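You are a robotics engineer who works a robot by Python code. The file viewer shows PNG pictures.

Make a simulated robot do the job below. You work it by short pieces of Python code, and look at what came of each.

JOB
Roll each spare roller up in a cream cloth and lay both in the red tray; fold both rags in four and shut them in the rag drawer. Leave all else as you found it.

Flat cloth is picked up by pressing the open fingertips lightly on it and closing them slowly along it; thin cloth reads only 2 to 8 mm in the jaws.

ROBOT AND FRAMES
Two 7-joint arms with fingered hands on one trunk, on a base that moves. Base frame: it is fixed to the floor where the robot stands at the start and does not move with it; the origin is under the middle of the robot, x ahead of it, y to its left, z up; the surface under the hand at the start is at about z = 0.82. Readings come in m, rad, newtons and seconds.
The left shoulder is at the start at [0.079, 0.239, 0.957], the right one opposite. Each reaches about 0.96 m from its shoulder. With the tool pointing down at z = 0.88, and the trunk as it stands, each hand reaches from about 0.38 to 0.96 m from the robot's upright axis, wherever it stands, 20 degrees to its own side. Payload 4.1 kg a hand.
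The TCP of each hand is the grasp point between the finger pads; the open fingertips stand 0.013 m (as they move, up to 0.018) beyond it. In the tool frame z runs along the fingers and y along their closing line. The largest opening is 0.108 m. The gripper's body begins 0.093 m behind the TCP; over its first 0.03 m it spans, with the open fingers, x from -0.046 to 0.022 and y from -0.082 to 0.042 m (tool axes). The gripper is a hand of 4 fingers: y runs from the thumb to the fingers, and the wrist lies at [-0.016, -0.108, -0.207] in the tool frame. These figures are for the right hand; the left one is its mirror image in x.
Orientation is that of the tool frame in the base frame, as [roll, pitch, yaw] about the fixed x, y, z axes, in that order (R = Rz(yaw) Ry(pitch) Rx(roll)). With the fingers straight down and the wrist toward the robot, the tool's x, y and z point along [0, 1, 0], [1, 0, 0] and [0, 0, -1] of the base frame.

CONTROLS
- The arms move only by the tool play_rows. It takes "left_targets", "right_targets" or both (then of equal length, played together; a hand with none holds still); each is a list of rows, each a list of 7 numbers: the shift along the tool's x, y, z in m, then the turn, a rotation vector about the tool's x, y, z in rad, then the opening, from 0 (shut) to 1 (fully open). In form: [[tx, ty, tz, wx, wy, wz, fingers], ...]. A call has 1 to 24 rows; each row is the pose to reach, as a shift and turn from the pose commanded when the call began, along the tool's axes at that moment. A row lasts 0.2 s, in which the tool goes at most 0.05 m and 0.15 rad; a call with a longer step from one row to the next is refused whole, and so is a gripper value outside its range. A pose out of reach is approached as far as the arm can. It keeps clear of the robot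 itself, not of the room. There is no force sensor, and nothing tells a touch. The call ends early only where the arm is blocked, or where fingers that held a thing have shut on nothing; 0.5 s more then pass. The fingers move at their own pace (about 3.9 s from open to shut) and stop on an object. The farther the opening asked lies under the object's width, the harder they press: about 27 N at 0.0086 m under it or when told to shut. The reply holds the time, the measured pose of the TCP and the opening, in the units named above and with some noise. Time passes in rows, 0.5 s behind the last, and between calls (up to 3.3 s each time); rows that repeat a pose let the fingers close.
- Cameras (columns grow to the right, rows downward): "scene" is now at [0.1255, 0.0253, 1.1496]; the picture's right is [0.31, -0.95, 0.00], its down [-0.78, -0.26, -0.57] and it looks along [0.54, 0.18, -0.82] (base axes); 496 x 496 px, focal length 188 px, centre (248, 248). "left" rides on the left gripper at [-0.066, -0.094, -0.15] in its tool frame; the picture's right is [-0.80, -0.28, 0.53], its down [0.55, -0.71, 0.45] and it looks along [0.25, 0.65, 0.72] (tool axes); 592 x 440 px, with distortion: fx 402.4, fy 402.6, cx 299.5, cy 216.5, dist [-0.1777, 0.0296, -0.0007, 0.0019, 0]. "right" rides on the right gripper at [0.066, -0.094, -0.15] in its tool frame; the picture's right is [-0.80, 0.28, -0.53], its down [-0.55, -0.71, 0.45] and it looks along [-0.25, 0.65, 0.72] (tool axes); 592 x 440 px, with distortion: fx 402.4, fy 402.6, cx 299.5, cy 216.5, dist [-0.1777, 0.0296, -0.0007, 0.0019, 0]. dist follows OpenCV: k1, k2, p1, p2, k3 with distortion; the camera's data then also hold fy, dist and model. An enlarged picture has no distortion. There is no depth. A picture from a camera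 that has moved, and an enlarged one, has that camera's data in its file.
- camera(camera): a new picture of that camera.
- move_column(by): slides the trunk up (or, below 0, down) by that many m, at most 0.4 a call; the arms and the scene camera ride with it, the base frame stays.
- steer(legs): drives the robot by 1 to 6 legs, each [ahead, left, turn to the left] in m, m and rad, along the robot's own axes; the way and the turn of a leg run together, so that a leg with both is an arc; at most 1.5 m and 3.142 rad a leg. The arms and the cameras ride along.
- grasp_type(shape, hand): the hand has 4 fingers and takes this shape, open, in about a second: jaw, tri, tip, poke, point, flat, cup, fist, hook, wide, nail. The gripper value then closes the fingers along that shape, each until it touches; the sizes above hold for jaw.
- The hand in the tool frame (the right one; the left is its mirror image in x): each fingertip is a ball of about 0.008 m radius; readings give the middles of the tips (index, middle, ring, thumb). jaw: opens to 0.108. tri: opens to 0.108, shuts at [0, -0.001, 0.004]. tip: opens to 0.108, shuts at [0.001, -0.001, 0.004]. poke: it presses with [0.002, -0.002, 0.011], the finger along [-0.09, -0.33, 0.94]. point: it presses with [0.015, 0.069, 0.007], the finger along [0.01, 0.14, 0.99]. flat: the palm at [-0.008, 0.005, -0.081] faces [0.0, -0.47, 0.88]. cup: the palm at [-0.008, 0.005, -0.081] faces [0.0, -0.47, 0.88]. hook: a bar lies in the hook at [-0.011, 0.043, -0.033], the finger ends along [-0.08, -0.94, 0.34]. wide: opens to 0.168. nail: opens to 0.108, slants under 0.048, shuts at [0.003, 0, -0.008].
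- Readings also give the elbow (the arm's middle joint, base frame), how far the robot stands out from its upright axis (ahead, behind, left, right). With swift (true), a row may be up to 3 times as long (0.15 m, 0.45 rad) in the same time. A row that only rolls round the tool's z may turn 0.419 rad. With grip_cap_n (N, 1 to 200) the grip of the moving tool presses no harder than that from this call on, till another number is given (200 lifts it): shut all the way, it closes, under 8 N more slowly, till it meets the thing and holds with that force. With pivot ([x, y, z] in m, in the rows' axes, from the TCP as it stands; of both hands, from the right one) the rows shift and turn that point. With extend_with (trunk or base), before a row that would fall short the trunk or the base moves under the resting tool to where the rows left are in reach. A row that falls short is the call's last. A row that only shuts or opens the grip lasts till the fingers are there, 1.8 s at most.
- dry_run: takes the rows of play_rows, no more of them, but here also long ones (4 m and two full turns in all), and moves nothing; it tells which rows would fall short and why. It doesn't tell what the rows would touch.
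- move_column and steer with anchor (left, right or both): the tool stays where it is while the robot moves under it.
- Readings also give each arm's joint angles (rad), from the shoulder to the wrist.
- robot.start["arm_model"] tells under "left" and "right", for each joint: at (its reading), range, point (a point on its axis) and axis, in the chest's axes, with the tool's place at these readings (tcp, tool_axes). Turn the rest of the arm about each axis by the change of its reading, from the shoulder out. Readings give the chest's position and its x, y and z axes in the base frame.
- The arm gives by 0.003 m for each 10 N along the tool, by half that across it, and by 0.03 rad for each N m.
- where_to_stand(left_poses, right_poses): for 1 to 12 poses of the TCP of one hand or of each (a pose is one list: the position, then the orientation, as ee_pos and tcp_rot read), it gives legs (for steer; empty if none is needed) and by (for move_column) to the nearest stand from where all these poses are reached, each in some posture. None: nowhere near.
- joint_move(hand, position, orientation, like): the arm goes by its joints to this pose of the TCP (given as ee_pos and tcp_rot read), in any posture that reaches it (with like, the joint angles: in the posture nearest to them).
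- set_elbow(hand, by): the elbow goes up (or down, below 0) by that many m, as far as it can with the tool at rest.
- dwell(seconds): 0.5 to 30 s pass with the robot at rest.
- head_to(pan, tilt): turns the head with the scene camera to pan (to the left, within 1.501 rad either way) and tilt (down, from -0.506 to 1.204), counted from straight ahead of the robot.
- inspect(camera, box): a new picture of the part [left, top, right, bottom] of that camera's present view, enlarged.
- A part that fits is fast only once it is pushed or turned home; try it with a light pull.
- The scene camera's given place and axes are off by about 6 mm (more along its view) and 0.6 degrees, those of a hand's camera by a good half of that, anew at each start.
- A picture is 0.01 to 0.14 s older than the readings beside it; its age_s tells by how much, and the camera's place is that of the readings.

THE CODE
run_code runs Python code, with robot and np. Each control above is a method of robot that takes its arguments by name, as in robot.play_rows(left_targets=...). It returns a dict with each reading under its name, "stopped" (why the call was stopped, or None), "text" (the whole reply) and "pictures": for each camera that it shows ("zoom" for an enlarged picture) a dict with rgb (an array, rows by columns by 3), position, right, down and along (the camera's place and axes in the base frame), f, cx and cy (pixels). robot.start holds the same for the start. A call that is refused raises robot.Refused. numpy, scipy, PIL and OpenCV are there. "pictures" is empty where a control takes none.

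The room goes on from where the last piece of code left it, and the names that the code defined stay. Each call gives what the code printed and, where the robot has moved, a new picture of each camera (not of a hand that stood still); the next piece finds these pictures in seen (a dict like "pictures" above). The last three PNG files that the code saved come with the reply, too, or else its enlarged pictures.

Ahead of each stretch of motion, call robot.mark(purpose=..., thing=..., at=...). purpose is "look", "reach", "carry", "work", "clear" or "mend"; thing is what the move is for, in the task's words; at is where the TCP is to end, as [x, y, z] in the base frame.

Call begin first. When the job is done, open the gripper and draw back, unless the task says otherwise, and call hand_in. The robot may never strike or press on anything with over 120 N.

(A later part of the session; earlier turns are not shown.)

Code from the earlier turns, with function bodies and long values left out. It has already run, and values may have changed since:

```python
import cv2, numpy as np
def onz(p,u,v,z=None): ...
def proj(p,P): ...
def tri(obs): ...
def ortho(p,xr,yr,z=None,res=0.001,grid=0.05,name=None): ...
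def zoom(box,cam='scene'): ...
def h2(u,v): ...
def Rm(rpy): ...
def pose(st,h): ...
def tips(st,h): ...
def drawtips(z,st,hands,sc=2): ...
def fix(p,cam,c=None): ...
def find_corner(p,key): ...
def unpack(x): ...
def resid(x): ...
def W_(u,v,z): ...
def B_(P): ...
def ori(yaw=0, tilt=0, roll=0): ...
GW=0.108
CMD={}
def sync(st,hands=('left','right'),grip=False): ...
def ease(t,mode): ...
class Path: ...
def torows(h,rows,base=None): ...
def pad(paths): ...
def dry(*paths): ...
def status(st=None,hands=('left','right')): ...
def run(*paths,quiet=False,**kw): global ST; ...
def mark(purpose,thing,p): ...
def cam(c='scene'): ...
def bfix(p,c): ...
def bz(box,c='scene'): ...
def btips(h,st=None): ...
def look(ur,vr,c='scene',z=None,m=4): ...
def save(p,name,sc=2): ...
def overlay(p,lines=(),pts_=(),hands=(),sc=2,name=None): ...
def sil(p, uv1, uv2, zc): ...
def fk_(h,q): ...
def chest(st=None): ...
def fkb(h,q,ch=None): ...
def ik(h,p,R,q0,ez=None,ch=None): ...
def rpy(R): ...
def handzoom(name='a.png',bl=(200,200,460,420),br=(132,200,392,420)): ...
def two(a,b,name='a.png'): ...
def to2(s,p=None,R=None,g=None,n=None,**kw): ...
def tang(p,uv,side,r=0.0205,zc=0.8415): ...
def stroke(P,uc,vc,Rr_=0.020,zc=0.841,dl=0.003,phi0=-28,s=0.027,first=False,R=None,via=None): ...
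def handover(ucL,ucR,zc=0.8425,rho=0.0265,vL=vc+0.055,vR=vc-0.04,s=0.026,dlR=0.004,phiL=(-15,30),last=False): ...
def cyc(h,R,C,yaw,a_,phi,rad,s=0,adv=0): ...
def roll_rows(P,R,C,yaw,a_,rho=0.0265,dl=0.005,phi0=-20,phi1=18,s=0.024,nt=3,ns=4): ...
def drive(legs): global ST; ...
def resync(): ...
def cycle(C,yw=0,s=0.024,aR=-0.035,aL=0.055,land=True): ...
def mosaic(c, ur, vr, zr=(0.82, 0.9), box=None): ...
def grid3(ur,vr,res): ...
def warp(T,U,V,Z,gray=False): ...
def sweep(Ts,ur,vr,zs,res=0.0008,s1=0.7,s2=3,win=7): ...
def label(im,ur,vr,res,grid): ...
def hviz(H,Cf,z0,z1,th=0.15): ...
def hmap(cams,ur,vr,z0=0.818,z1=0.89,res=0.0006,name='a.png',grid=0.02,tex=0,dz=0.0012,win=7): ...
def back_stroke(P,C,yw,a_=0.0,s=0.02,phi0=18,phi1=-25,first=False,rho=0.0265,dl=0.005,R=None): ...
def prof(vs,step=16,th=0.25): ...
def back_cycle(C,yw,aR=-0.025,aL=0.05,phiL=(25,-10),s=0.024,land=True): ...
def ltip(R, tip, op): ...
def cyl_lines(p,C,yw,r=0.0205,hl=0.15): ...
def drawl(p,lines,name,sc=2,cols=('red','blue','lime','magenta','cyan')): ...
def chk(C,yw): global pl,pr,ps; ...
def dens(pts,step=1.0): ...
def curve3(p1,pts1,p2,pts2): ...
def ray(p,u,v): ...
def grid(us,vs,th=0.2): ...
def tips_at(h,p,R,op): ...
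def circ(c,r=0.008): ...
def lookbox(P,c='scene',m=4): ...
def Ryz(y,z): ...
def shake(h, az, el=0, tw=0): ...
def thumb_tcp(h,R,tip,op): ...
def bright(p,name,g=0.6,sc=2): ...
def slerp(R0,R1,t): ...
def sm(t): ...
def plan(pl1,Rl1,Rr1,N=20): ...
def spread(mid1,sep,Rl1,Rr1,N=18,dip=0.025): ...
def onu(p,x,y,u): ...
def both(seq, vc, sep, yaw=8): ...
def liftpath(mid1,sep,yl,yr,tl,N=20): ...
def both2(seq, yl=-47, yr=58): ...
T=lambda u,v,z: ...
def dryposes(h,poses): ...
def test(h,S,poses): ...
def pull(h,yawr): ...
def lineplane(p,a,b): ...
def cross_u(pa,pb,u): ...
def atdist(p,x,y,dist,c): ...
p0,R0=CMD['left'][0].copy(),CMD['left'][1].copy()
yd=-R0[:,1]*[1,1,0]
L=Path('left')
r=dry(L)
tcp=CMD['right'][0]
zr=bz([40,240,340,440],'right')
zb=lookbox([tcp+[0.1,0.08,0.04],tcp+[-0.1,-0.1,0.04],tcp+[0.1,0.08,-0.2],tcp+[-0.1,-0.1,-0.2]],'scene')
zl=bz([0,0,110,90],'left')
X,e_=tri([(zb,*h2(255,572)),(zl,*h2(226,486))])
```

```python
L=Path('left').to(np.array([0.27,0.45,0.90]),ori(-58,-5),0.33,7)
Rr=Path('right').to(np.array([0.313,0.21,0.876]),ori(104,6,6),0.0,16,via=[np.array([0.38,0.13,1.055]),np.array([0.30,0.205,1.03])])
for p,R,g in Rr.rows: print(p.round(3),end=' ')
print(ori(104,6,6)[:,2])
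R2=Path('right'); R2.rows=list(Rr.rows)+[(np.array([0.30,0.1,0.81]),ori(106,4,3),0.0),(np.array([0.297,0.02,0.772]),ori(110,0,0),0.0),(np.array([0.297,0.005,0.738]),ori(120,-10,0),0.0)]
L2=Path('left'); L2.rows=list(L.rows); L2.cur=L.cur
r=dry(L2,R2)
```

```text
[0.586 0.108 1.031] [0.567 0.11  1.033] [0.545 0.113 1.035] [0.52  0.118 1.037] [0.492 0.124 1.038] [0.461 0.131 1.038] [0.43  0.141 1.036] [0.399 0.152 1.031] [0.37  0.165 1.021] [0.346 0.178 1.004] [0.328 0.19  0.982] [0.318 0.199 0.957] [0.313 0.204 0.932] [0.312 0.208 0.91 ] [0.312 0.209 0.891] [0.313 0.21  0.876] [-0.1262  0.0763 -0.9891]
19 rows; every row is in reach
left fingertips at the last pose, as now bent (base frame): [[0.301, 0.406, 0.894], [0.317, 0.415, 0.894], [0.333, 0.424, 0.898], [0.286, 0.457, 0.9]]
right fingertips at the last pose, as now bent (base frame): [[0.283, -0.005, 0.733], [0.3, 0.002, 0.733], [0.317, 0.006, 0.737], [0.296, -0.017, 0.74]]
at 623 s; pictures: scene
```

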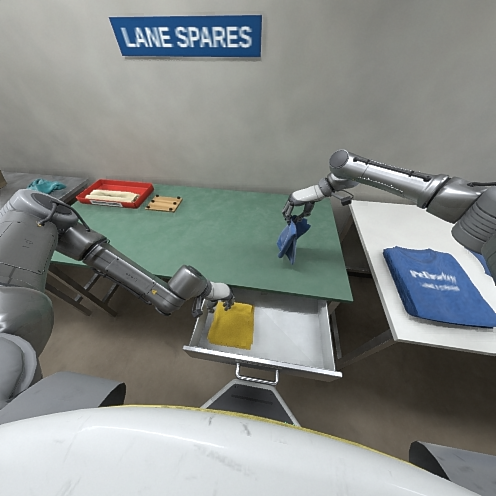

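```python
L=Path('left').to(np.array([0.27,0.45,0.90]),ori(-58,-5),0.33,7)
Rr=Path('right').to(np.array([0.313,0.21,0.877]),ori(104,6,6),0.0,17,via=[np.array([0.36,0.13,1.07]),np.array([0.295,0.205,1.055])])
for p,R,g in Rr.rows[6:13]: print(p.round(3),end=' ')
r=dry(L,Rr)
if r['text'].startswith('every'):
    mark('carry','blue rag',(0.297,0.005,0.738)); run(L,Rr)
    pr=cam('right'); bright(pr,'r.png',0.7)
    zl=lookbox([(0.42,0.28,0.68),(0.42,0.1,0.68),(0.2,0.28,0.68),(0.2,0.1,0.68),(0.3,0.2,0.9)],'left'); bright(zl,'l.png',0.6)
    zs=lookbox([(0.42,0.32,0.68),(0.42,0.0,0.68),(0.18,0.32,0.68),(0.18,0.0,0.68),(0.3,0.2,0.92)],'scene'); bright(zs,'z.png',0.8)
```

```text
[0.436 0.136 1.048] [0.405 0.146 1.047] [0.375 0.158 1.041] [0.348 0.171 1.028] [0.328 0.185 1.008] [0.317 0.195 0.982] [0.312 0.202 0.956] 17 rows; every row is in reach
left fingertips at the last pose, as now bent (base frame): [[0.301, 0.406, 0.894], [0.317, 0.415, 0.894], [0.333, 0.424, 0.898], [0.286, 0.457, 0.9]]
right fingertips at the last pose, as now bent (base frame): [[0.314, 0.203, 0.876], [0.332, 0.205, 0.874], [0.349, 0.204, 0.875], [0.323, 0.187, 0.878]]
NOTE: ["left joints allow a turn about the tool's z of: [0.349, -0.698]", "right joints allow a turn about the tool's z of: [0.0, 0.0]"]
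t 626.7 chest z 1.2965
left at [0.2699 0.4508 0.9006] err mm [-0.1  0.8  0.6] rot [-0.001  0.002 -0.002] w 0.0354 q [1.206, 1.484, -2.203, 2.377, 0.003, -0.353, 1.068] elbow [0.13 0.77 1.34]
right at [0.3127 0.2105 0.8776] err mm [-0.3  0.5  0.6] rot [ 0.004  0.    -0.001] w 0.0095 q [1.311, 0.705, -1.81, 2.068, 1.489, -0.368, -0.311] elbow [ 0.33 -0.2   1.25]
at 627 s; pictures: scene, right, left, r.png, l.png, z.png
```

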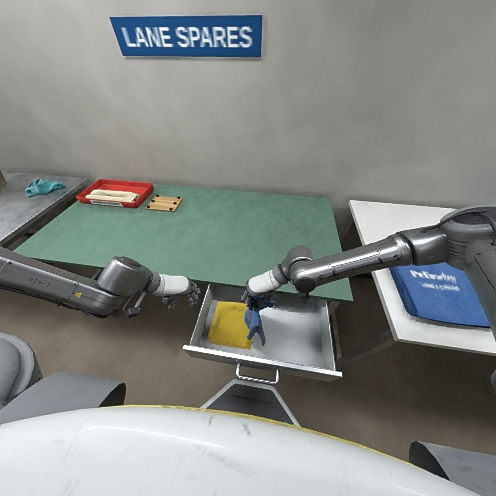

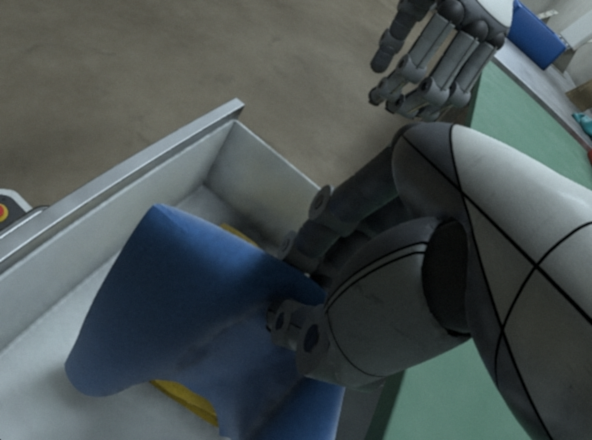

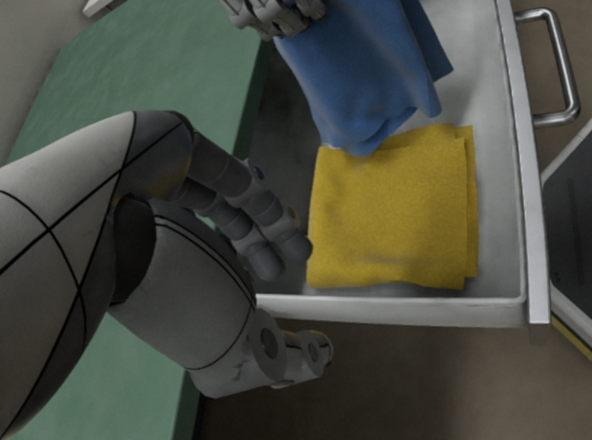

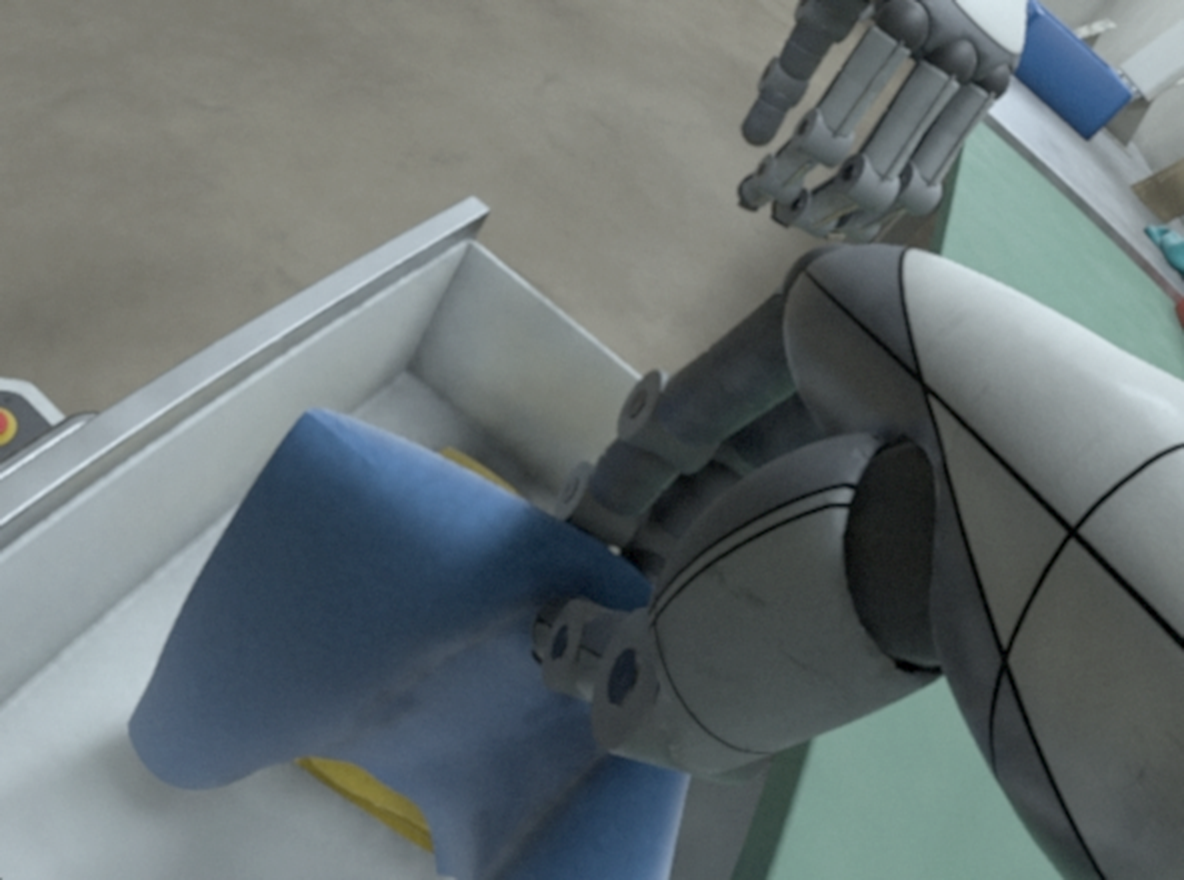

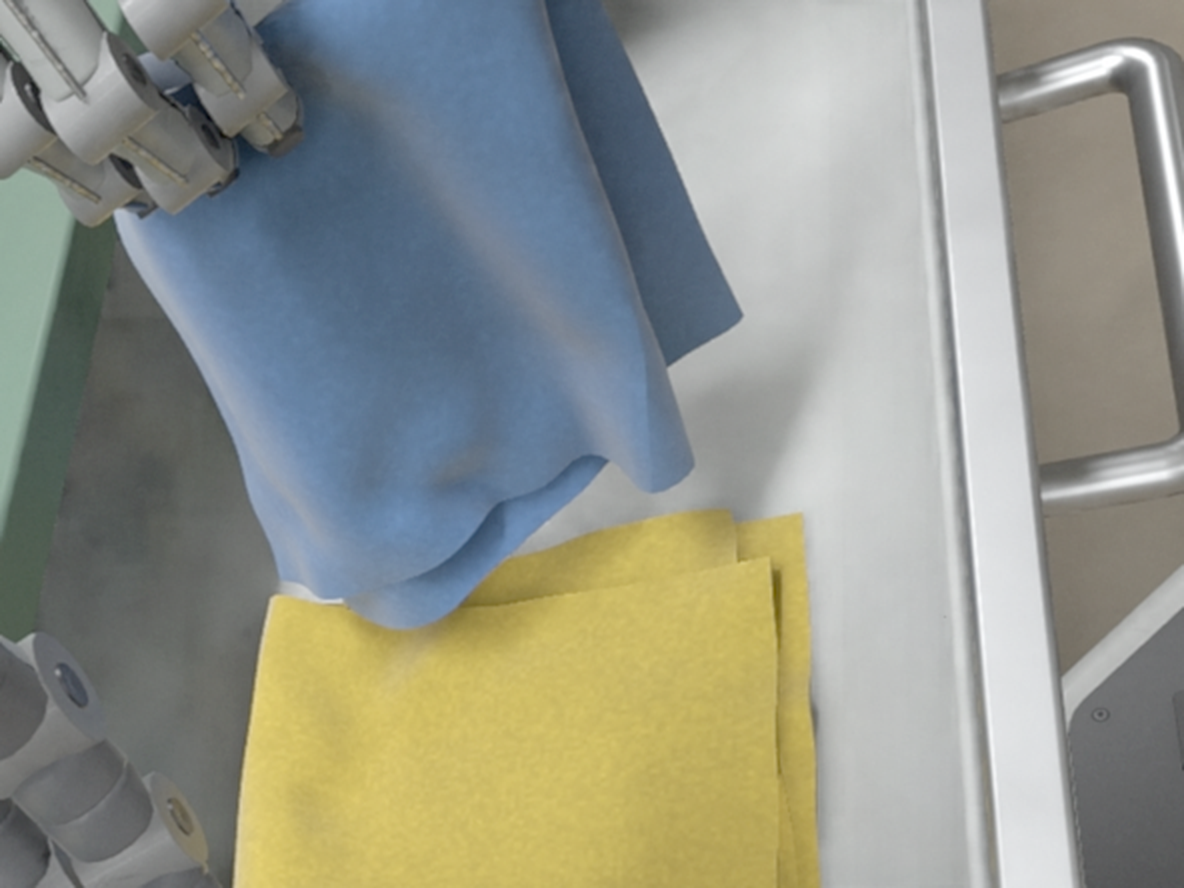

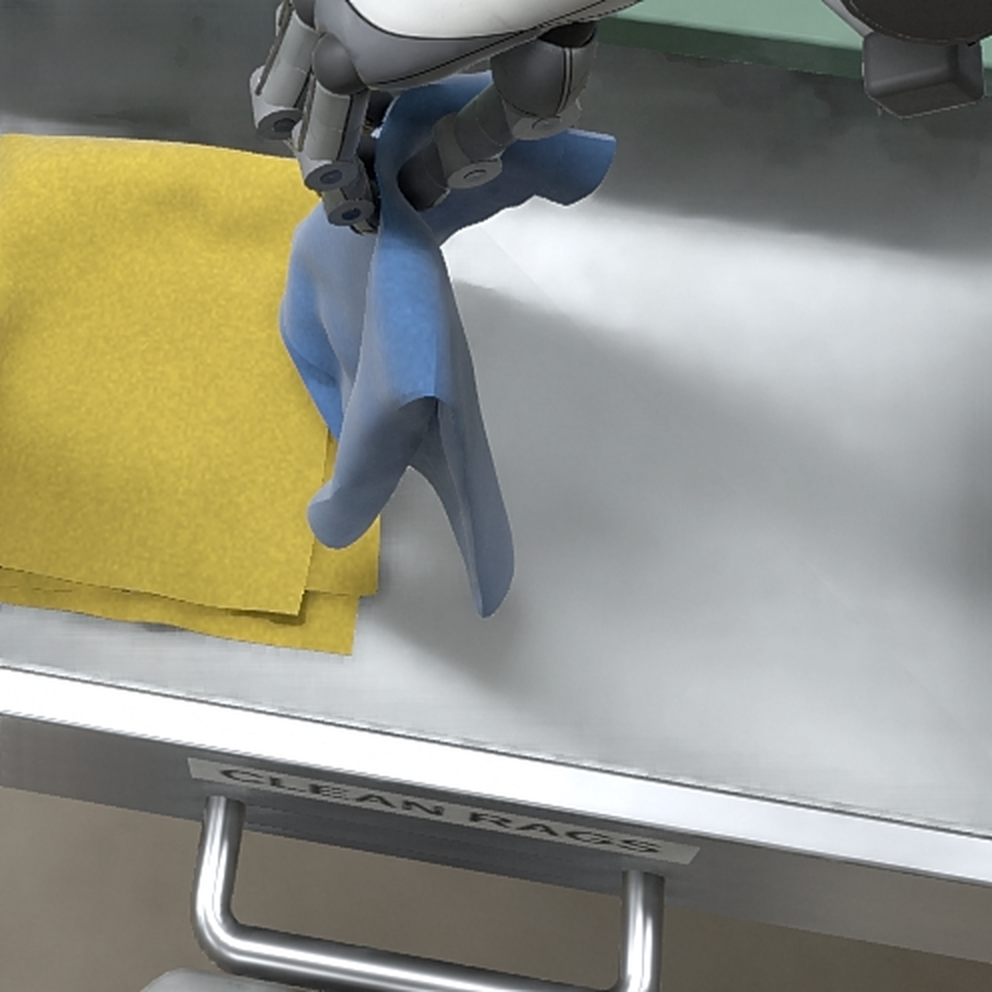

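```python
Rr=Path('right')
for p,ya,tl,ro in [((0.313,0.207,0.876),102,13,6),((0.311,0.187,0.869),100,20,6),((0.306,0.151,0.850),99,24,5),((0.301,0.114,0.828),99,23,4),((0.298,0.078,0.806),100,17,2),((0.297,0.047,0.788),102,10,1),((0.297,0.028,0.777),104,5,0)]:
    Rr.add(np.array(p),ori(ya,tl,ro),0.0)
r=dry(Rr)
if r['text'].startswith('every'):
    mark('carry','blue rag',(0.297,0.005,0.738)); run(Rr)
    pr=cam('right'); bright(pr,'r.png',0.7)
    zl=lookbox([(0.42,0.22,0.68),(0.42,-0.03,0.68),(0.2,0.22,0.68),(0.2,-0.03,0.68),(0.3,0.02,0.8)],'left'); bright(zl,'l.png',0.6)
    zs=lookbox([(0.42,0.25,0.68),(0.42,-0.08,0.68),(0.18,0.25,0.68),(0.18,-0.08,0.68)],'scene'); bright(zs,'z.png',0.8)
```

```text
7 rows; every row is in reach
right fingertips at the last pose, as now bent (base frame): [[0.287, 0.021, 0.775], [0.305, 0.024, 0.775], [0.322, 0.023, 0.778], [0.296, 0.006, 0.778]]
NOTE: ["right joints allow a turn about the tool's z of: [3.142, -3.84]"]
t 630.0 chest z 1.2981
right at [0.2961 0.0286 0.7777] err mm [-0.9  0.6  0.7] rot [0.    0.    0.001] w 0.0058 q [0.941, 1.025, -1.709, 2.039, 1.607, -0.417, -0.942] elbow [ 0.23 -0.33  1.2 ]
at 630 s; pictures: scene, right, r.png, l.png, z.png
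```

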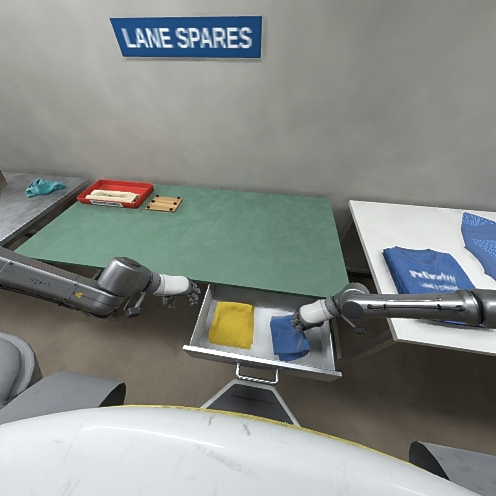

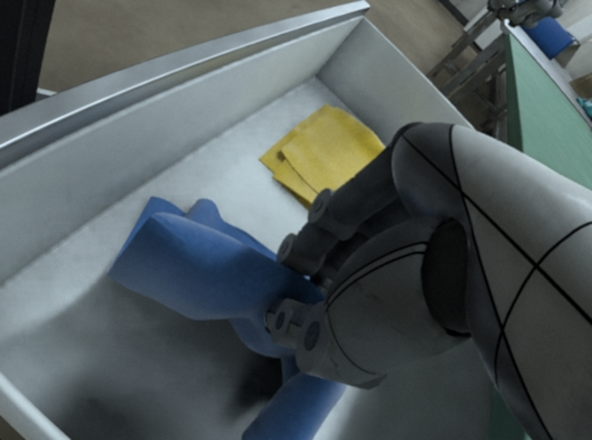

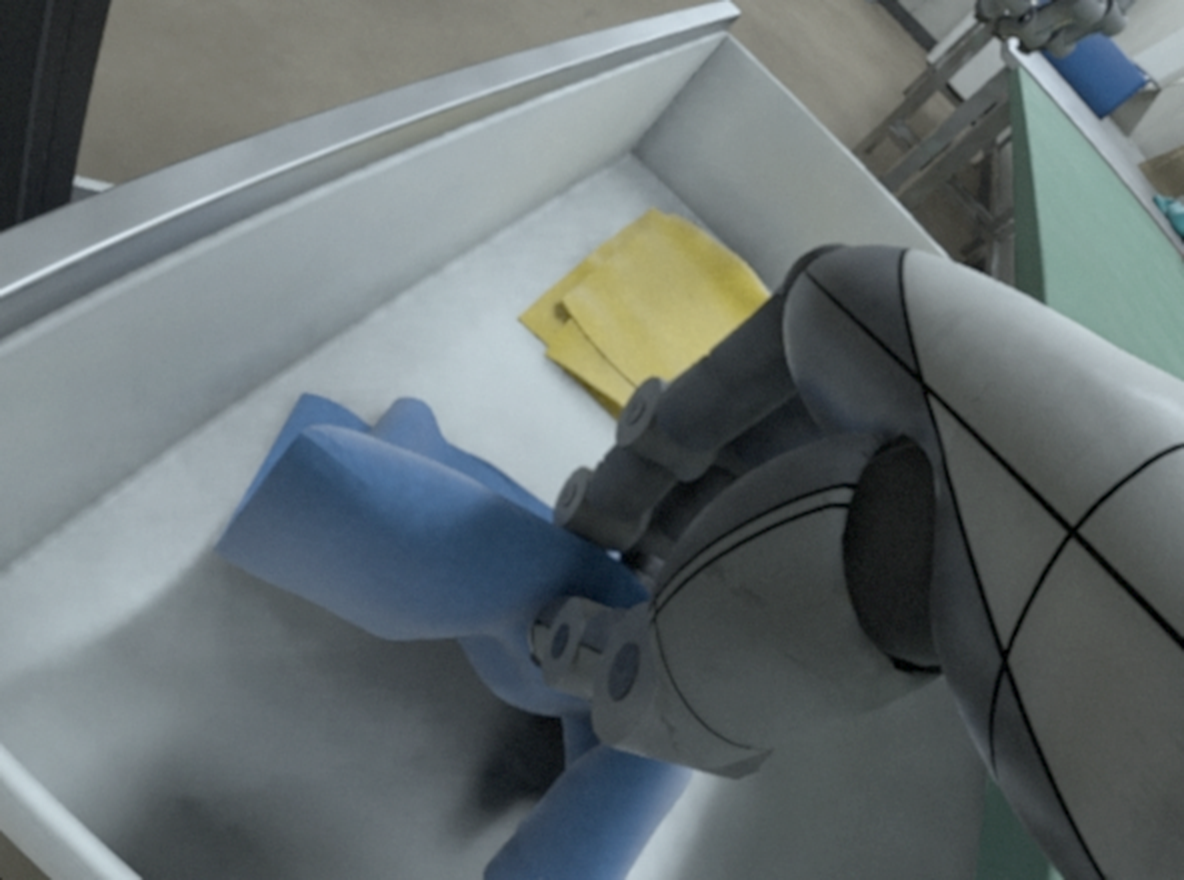

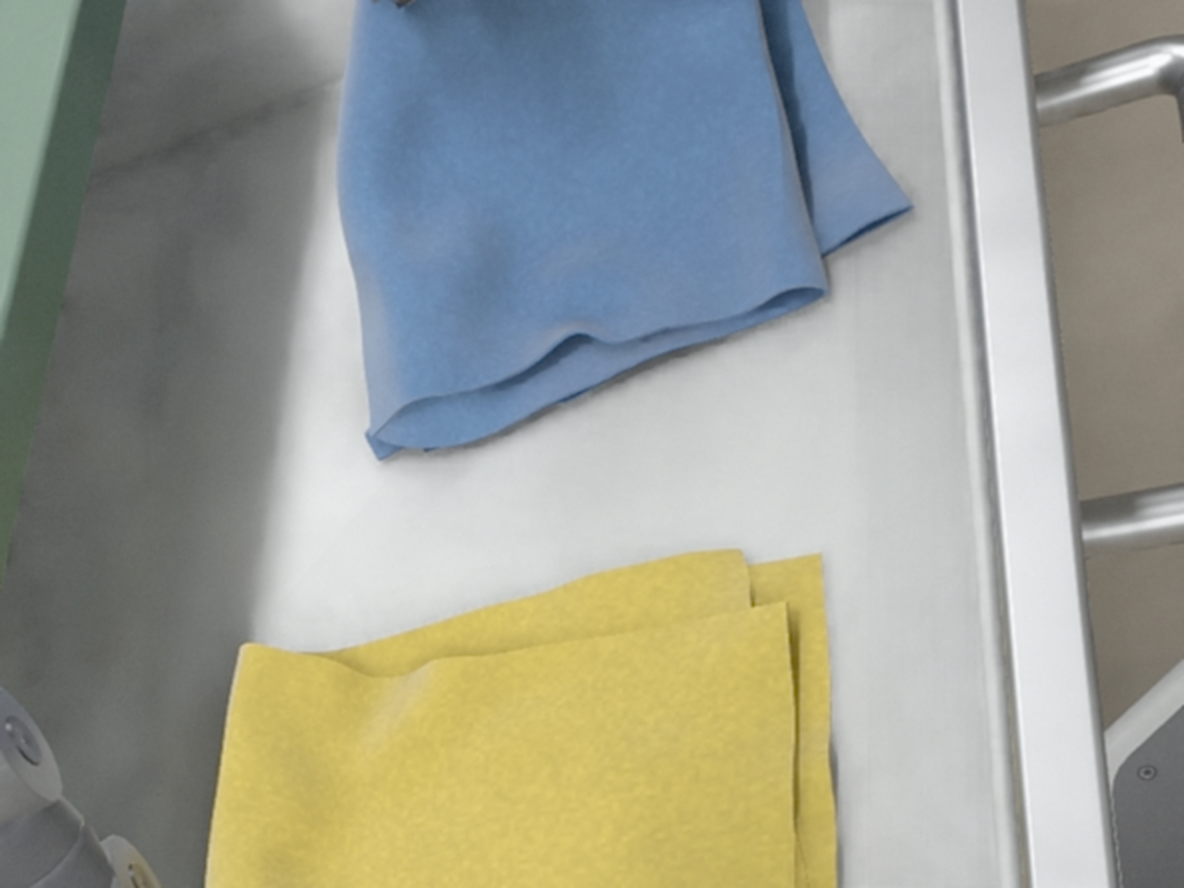

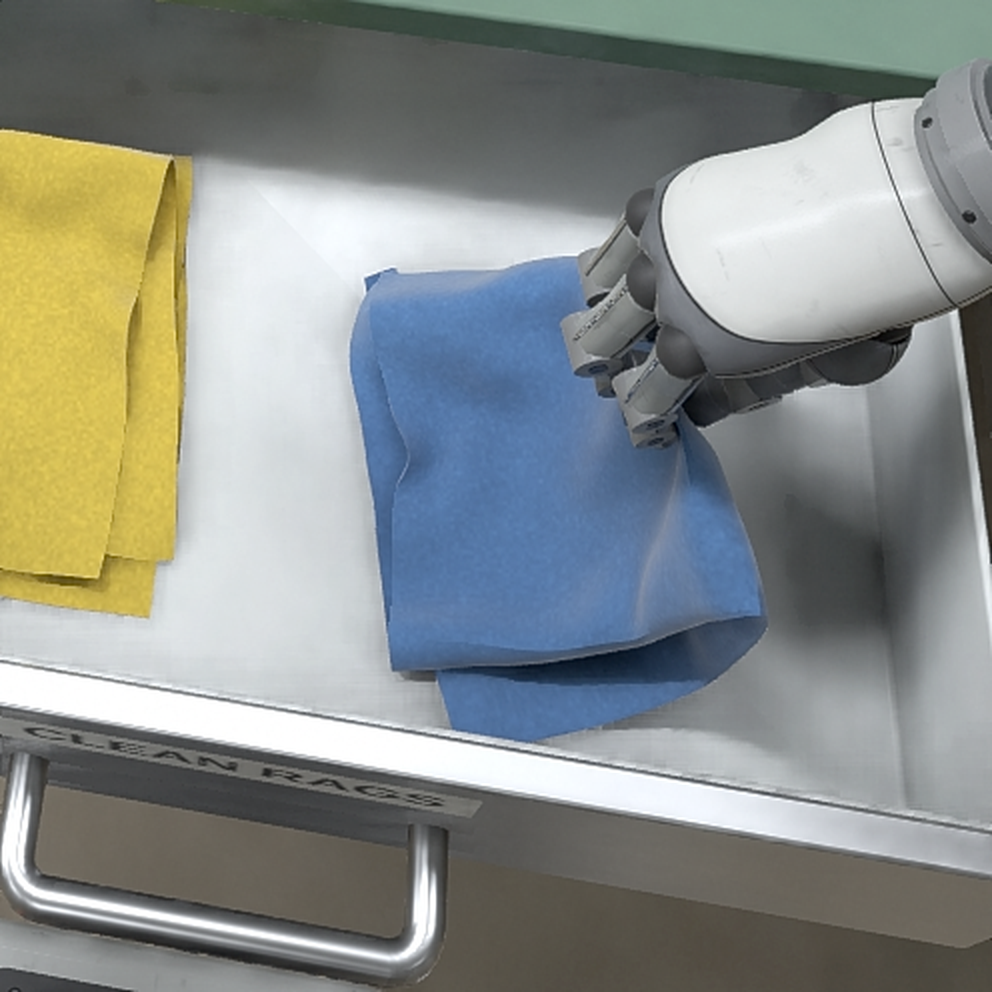

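```python
print('lower near corner',tri([(zl,*h2(913,207)),(pr,*h2(303,394))]),onz(zl,*h2(913,207),0.68))
print('top near corner',tri([(zl,*h2(829,290)),(zs,*h2(392,670))]))
print('far corners',tri([(zl,*h2(380,459)),(zs,*h2(364,279))]),tri([(zl,*h2(366,436)),(zs,*h2(397,270))]))
print('near crest end',tri([(pr,*h2(312,430)),(zs,*h2(757,616))]))
print('lower near knee',tri([(pr,*h2(218,548)),(zs,*h2(705,684))]))
print('far crest',[atdist(pr,560,870,d,CMD['right'][0]) for d in (0.06,0.07,0.08)])
zr=bz([150,260,420,440],'right'); bright(zr,'r.png',0.5)
zs2=lookbox([(0.42,0.18,0.68),(0.42,0.05,0.68),(0.31,0.18,0.68),(0.31,0.05,0.68)],'scene'); bright(zs2,'z.png',0.6)
```

```text
lower near corner (array([0.1902, 0.0935, 0.6771]), [0.000657475775666586, 0.0006574757756665855]) [0.1907 0.0967 0.68  ]
top near corner (array([0.2146, 0.1196, 0.6789]), [0.00029636663042692735, 0.00029636663042697516])
far corners (array([0.3628, 0.1405, 0.6768]), [0.0002522002224063981, 0.0002522002224065531]) (array([0.3701, 0.1266, 0.6748]), [0.0006246260459306502, 0.0006246260459305725])
near crest end (array([0.2261, 0.0094, 0.7847]), [0.0007611478132045548, 0.0007611478132045669])
lower near knee (array([0.2198, 0.0106, 0.7122]), [0.00027276278125710904, 0.00027276278125713474])
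far crest [array([ 0.0376, -0.0364, -0.0294]), array([ 0.0446, -0.0293, -0.0453]), array([ 0.0501, -0.0238, -0.0577])]
at 630 s; pictures: r.png, z.png
```

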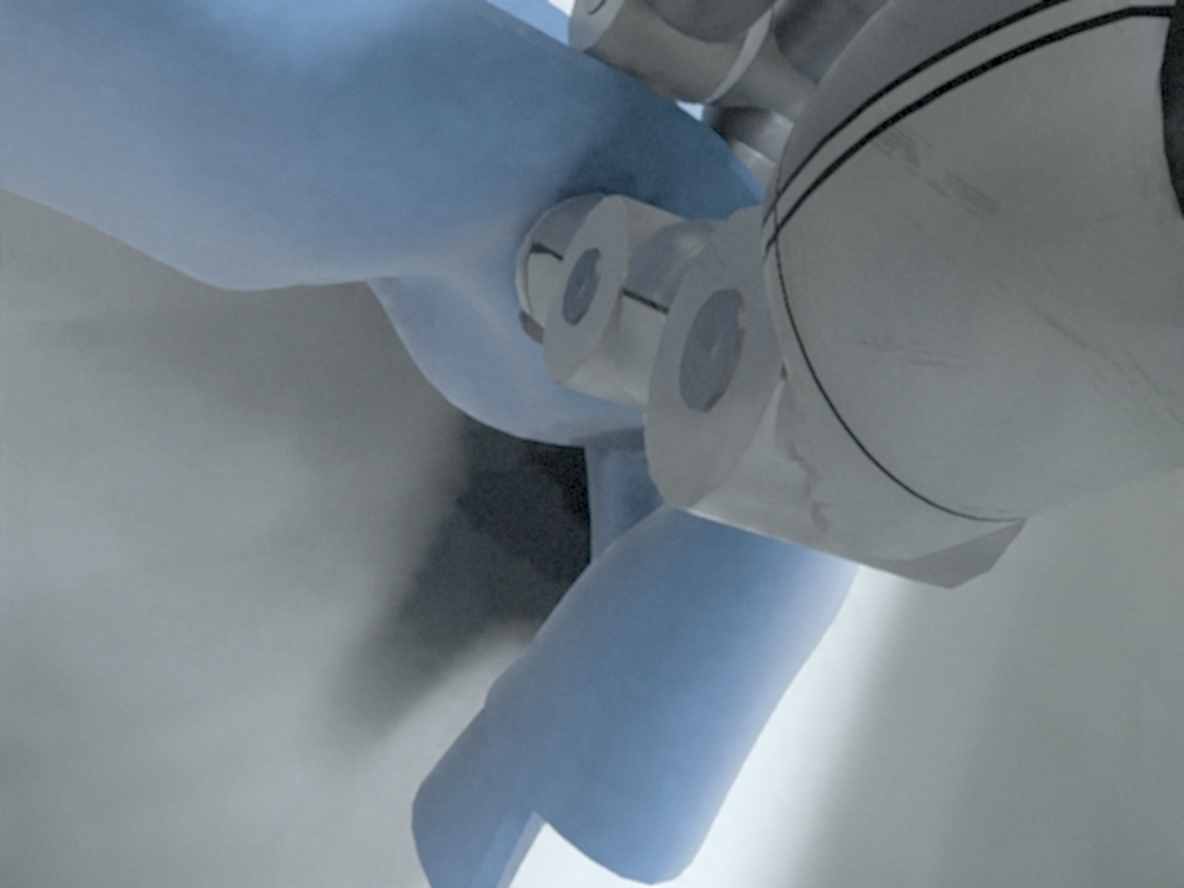

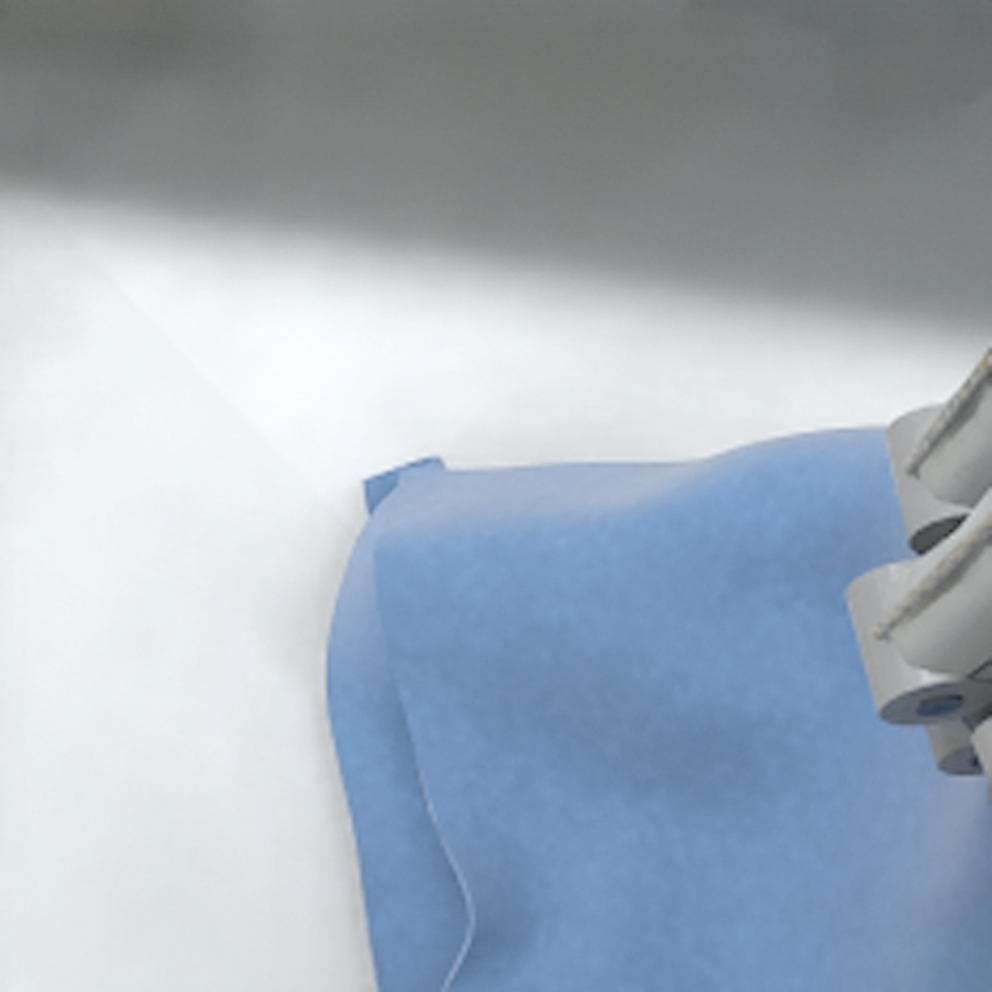

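```python
Rr=Path('right').to(np.array([0.283,0.010,0.744]),ori(115,-10,0),0.0,6)
r=dry(Rr)
if r['text'].startswith('every'):
    mark('carry','blue rag',Rr.rows[-1][0]); run(Rr)
    pr=cam('right'); bright(pr,'r.png',0.6)
    zl=lookbox([(0.42,0.2,0.68),(0.42,-0.07,0.68),(0.2,0.2,0.68),(0.2,-0.07,0.68),(0.3,0.02,0.8)],'left'); bright(zl,'l.png',0.6)
    zs=lookbox([(0.42,0.25,0.68),(0.42,-0.08,0.68),(0.18,0.25,0.68),(0.18,-0.08,0.68)],'scene'); bright(zs,'z.png',0.8)
```

```text
6 rows; every row is in reach
right fingertips at the last pose, as now bent (base frame): [[0.271, 0.0, 0.738], [0.288, 0.006, 0.739], [0.305, 0.008, 0.743], [0.282, -0.011, 0.745]]
NOTE: ["right joints allow a turn about the tool's z of: [3.316, -3.665]"]
t 631.8 chest z 1.2981
right at [0.2823 0.0104 0.7453] err mm [-0.7  0.4  1.3] rot [ 0.002  0.003 -0.002] w 0.0034 q [0.949, 0.941, -1.81, 2.051, 1.159, -0.604, -0.67] elbow [ 0.24 -0.31  1.18]
at 632 s; pictures: scene, right, r.png, l.png, z.png
```

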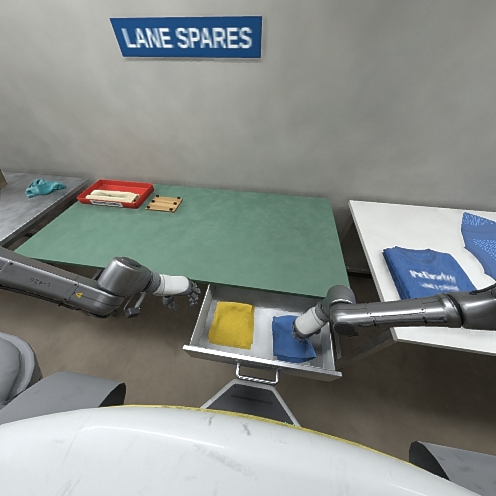

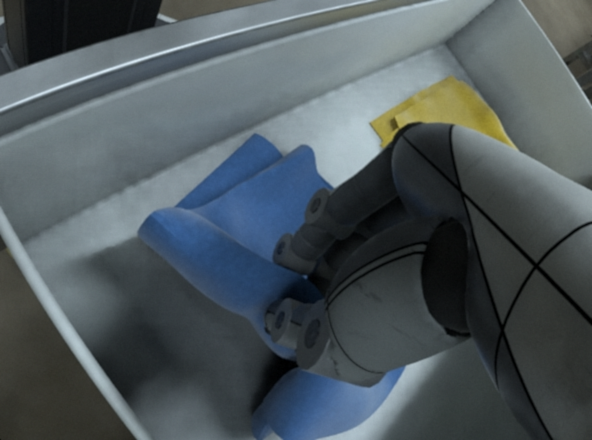

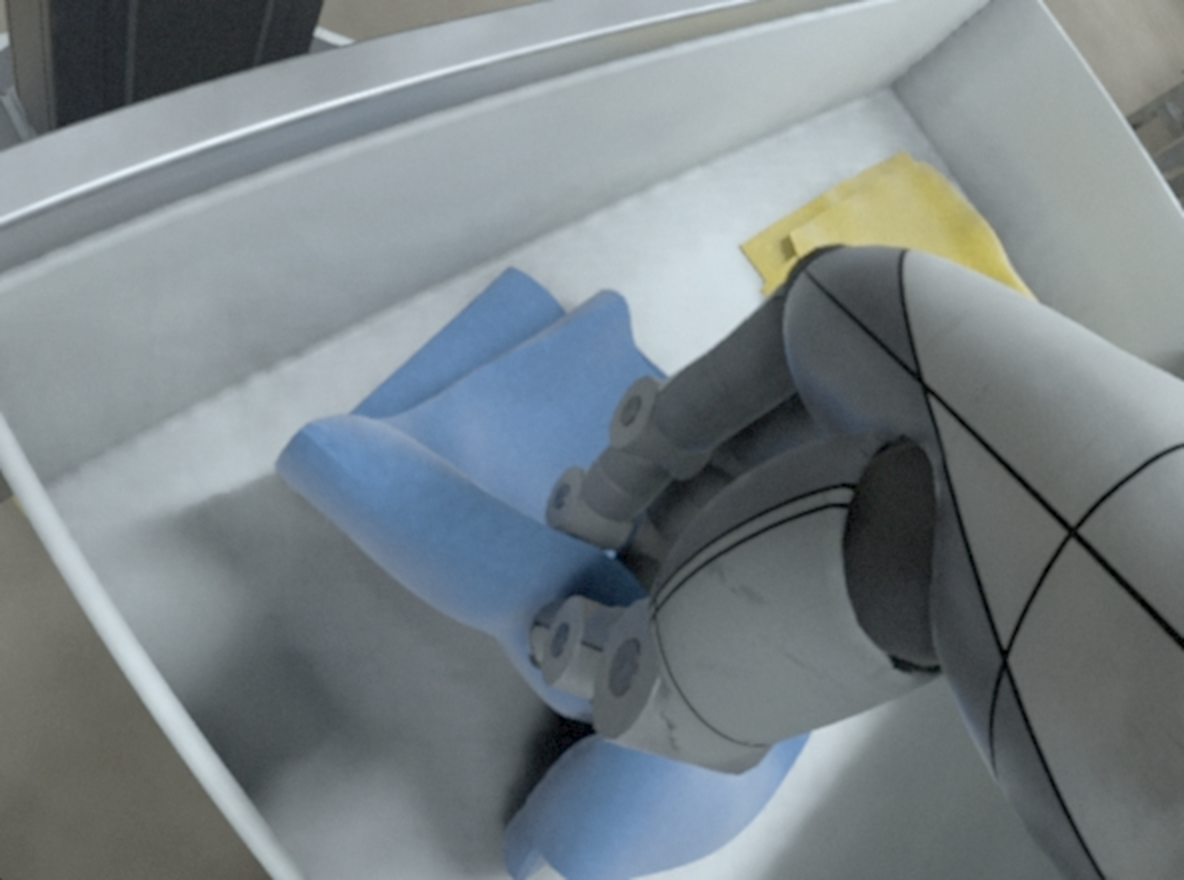

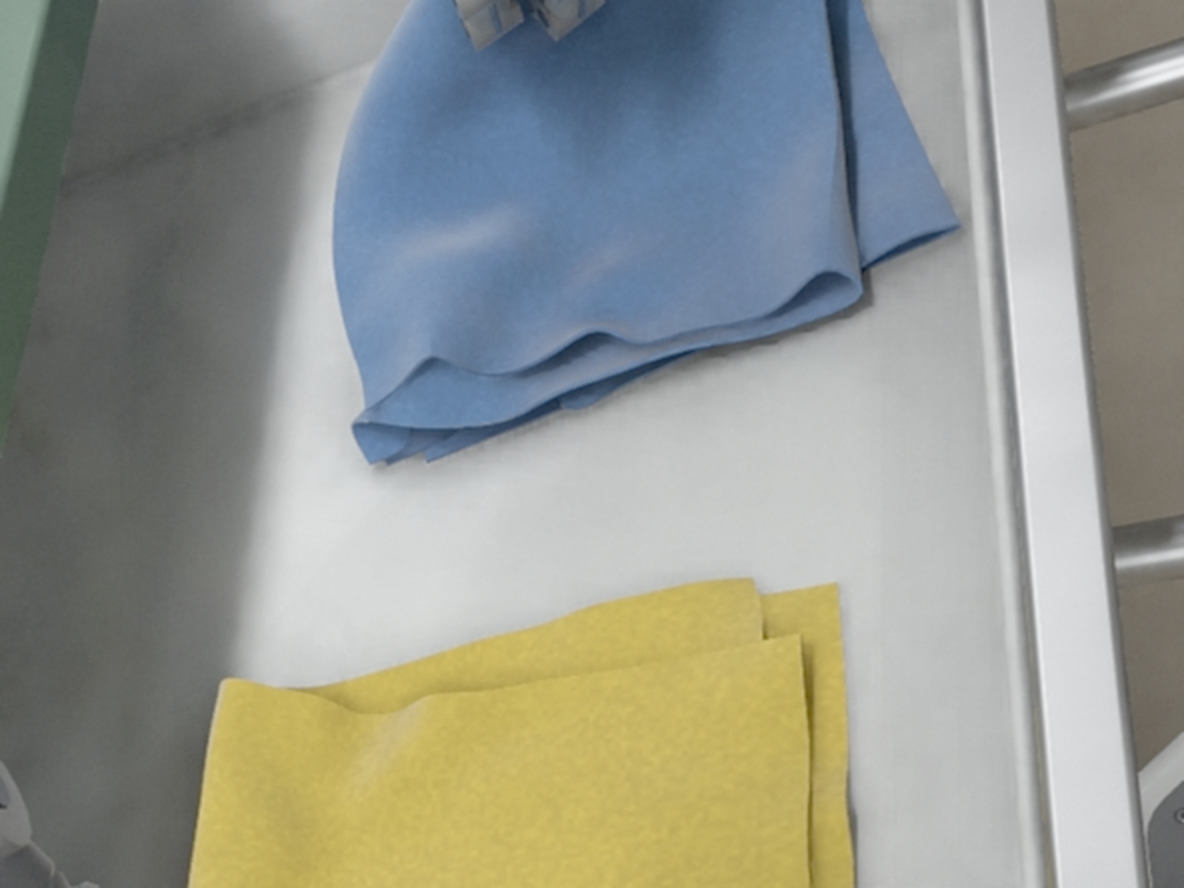

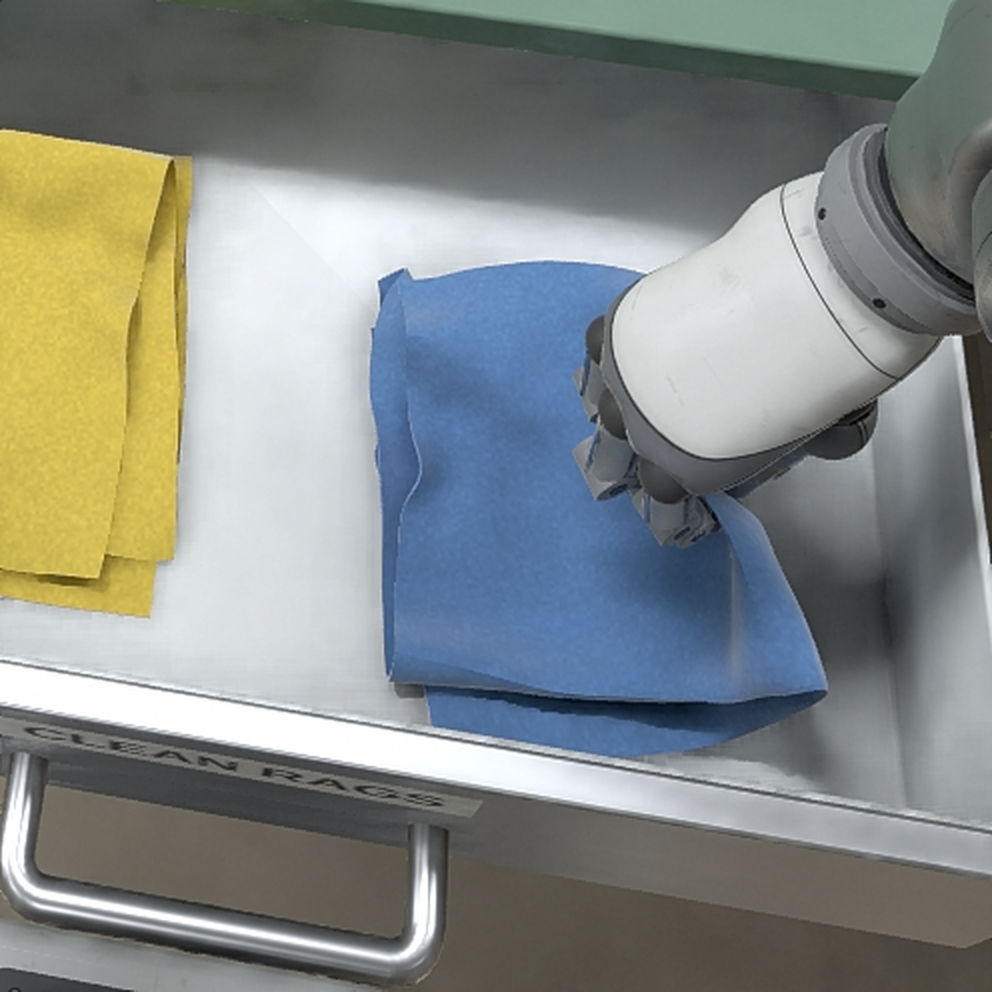

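```python
zr=bz([200,300,430,440],'right'); bright(zr,'r.png',0.5)
tcp=CMD['right'][0]
for q in [(510,830),(520,875),(590,878),(700,860),(780,790)]:
    print(q,[None if atdist(pr,*q,d,tcp) is None else atdist(pr,*q,d,tcp).round(3) for d in (0.06,0.075,0.09)],(onz(pr,*h2(*q),0.68)-tcp).round(3))
zl=lookbox([(0.40,0.16,0.68),(0.40,-0.03,0.68),(0.31,0.16,0.68),(0.31,-0.03,0.68)],'left'); bright(zl,'l.png',0.55)
```

```text
(510, 830) [array([ 0.037, -0.034, -0.033]), array([ 0.044, -0.029, -0.054]), array([ 0.05 , -0.025, -0.071])] [ 0.048 -0.026 -0.064]
(520, 875) [array([ 0.039, -0.043, -0.014]), array([ 0.05 , -0.037, -0.041]), array([ 0.058, -0.033, -0.06 ])] [ 0.06  -0.032 -0.064]
(590, 878) [array([ 0.05 , -0.032, -0.009]), array([ 0.062, -0.025, -0.034]), array([ 0.071, -0.02 , -0.052])] [ 0.076 -0.016 -0.064]
(700, 860) [array([ 0.057, -0.016,  0.011]), array([ 0.073, -0.004, -0.017]), array([ 0.083,  0.003, -0.034])] [ 0.101  0.016 -0.064]
(780, 790) [array([0.057, 0.006, 0.019]), array([ 0.072,  0.021, -0.006]), array([ 0.082,  0.031, -0.022])] [ 0.107  0.056 -0.064]
at 632 s; pictures: r.png, l.png
```

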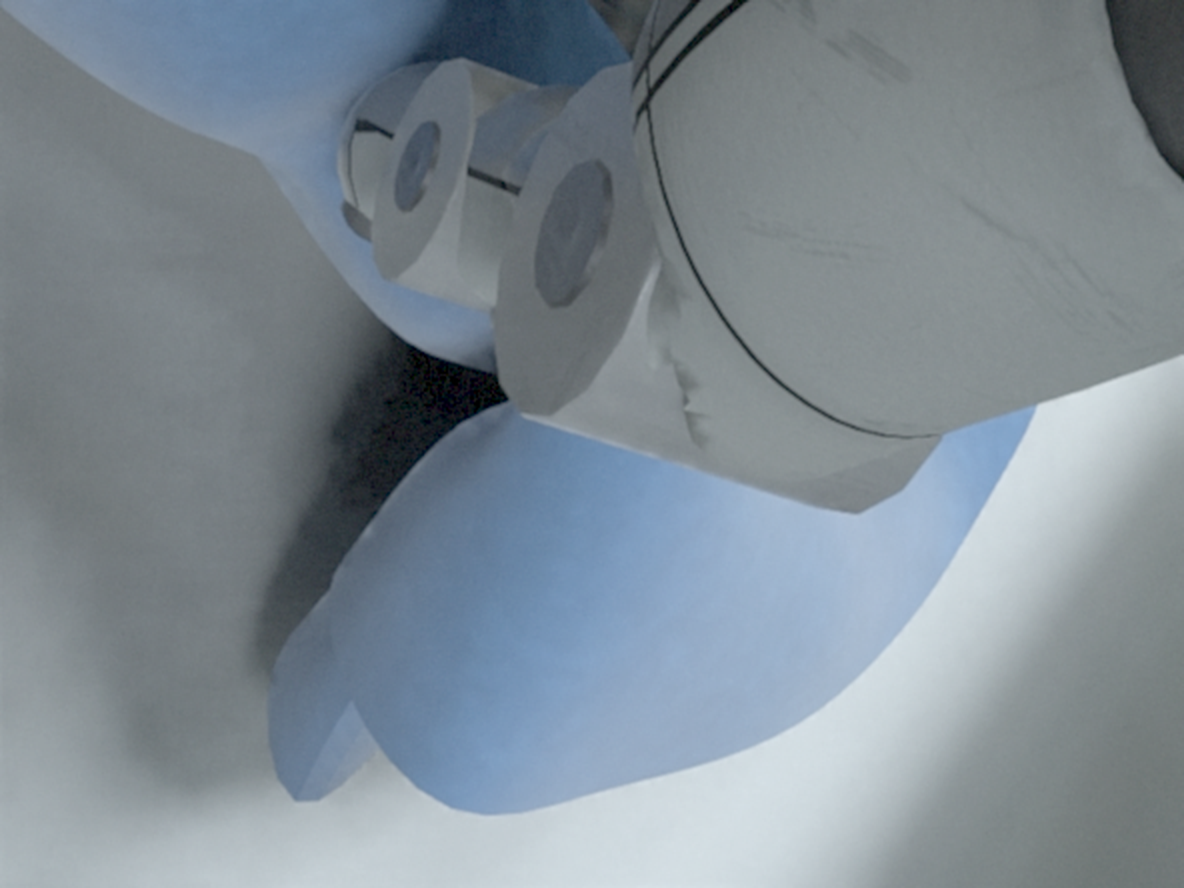

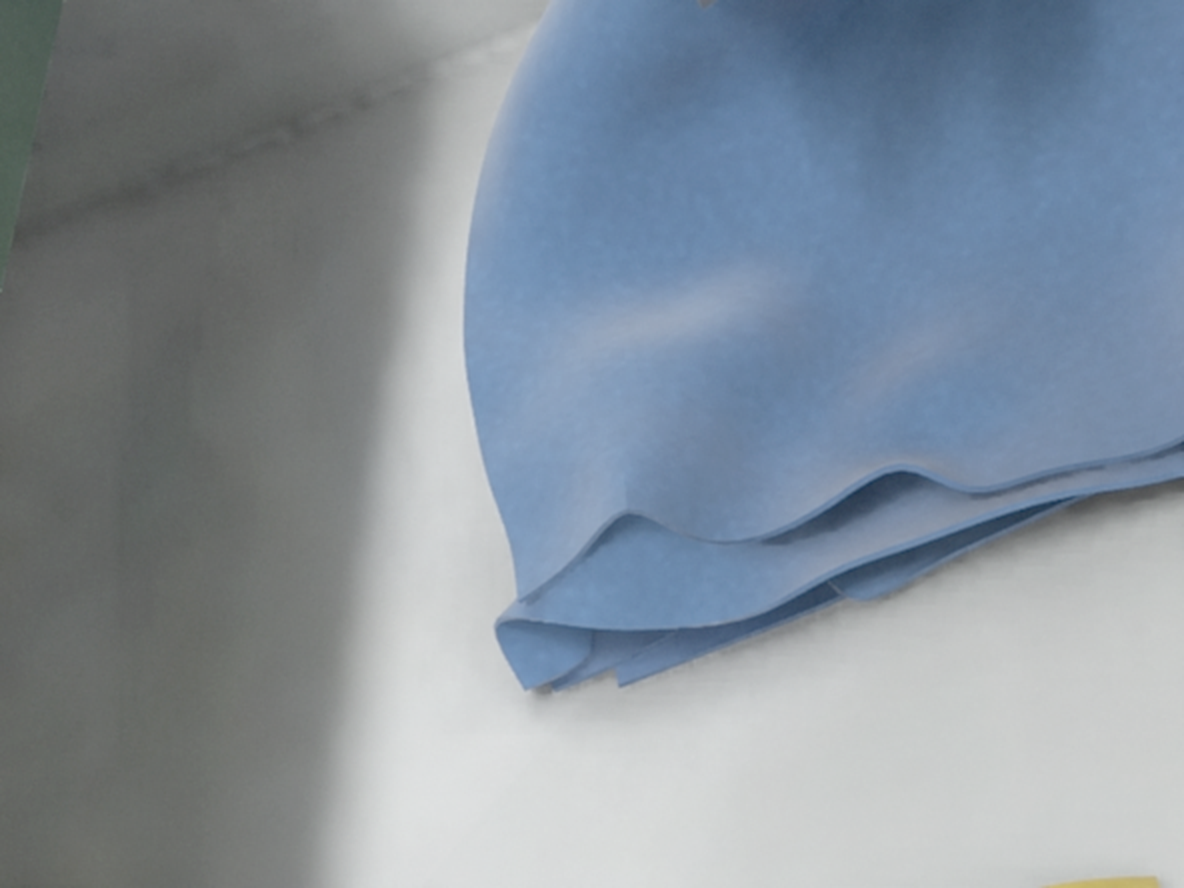

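```python
status()
print(CMD['right'])
import inspect as _i
pl=cam('left'); pr=cam('right'); ps=cam('scene')
bright(pl,'l.png',0.7); bright(pr,'r.png',0.7)
```

```text
left at [0.2698 0.4504 0.9009] err mm [-0.2  0.4  0.9] rot [-0.001  0.002 -0.002] w 0.0354 q [1.201, 1.48, -2.197, 2.372, 0.002, -0.351, 1.07] elbow [0.14 0.77 1.34]
right at [0.2823 0.0104 0.7453] err mm [-0.7  0.4  1.3] rot [ 0.002  0.003 -0.002] w 0.0034 q [0.949, 0.941, -1.81, 2.051, 1.159, -0.604, -0.67] elbow [ 0.24 -0.31  1.18]
(array([0.283, 0.01 , 0.744]), array([[-0.9063, -0.4162,  0.0734],
       [-0.4226,  0.8925, -0.1574],
       [ 0.    , -0.1736, -0.9848]]), 0.0)
at 632 s; pictures: l.png, r.png
```

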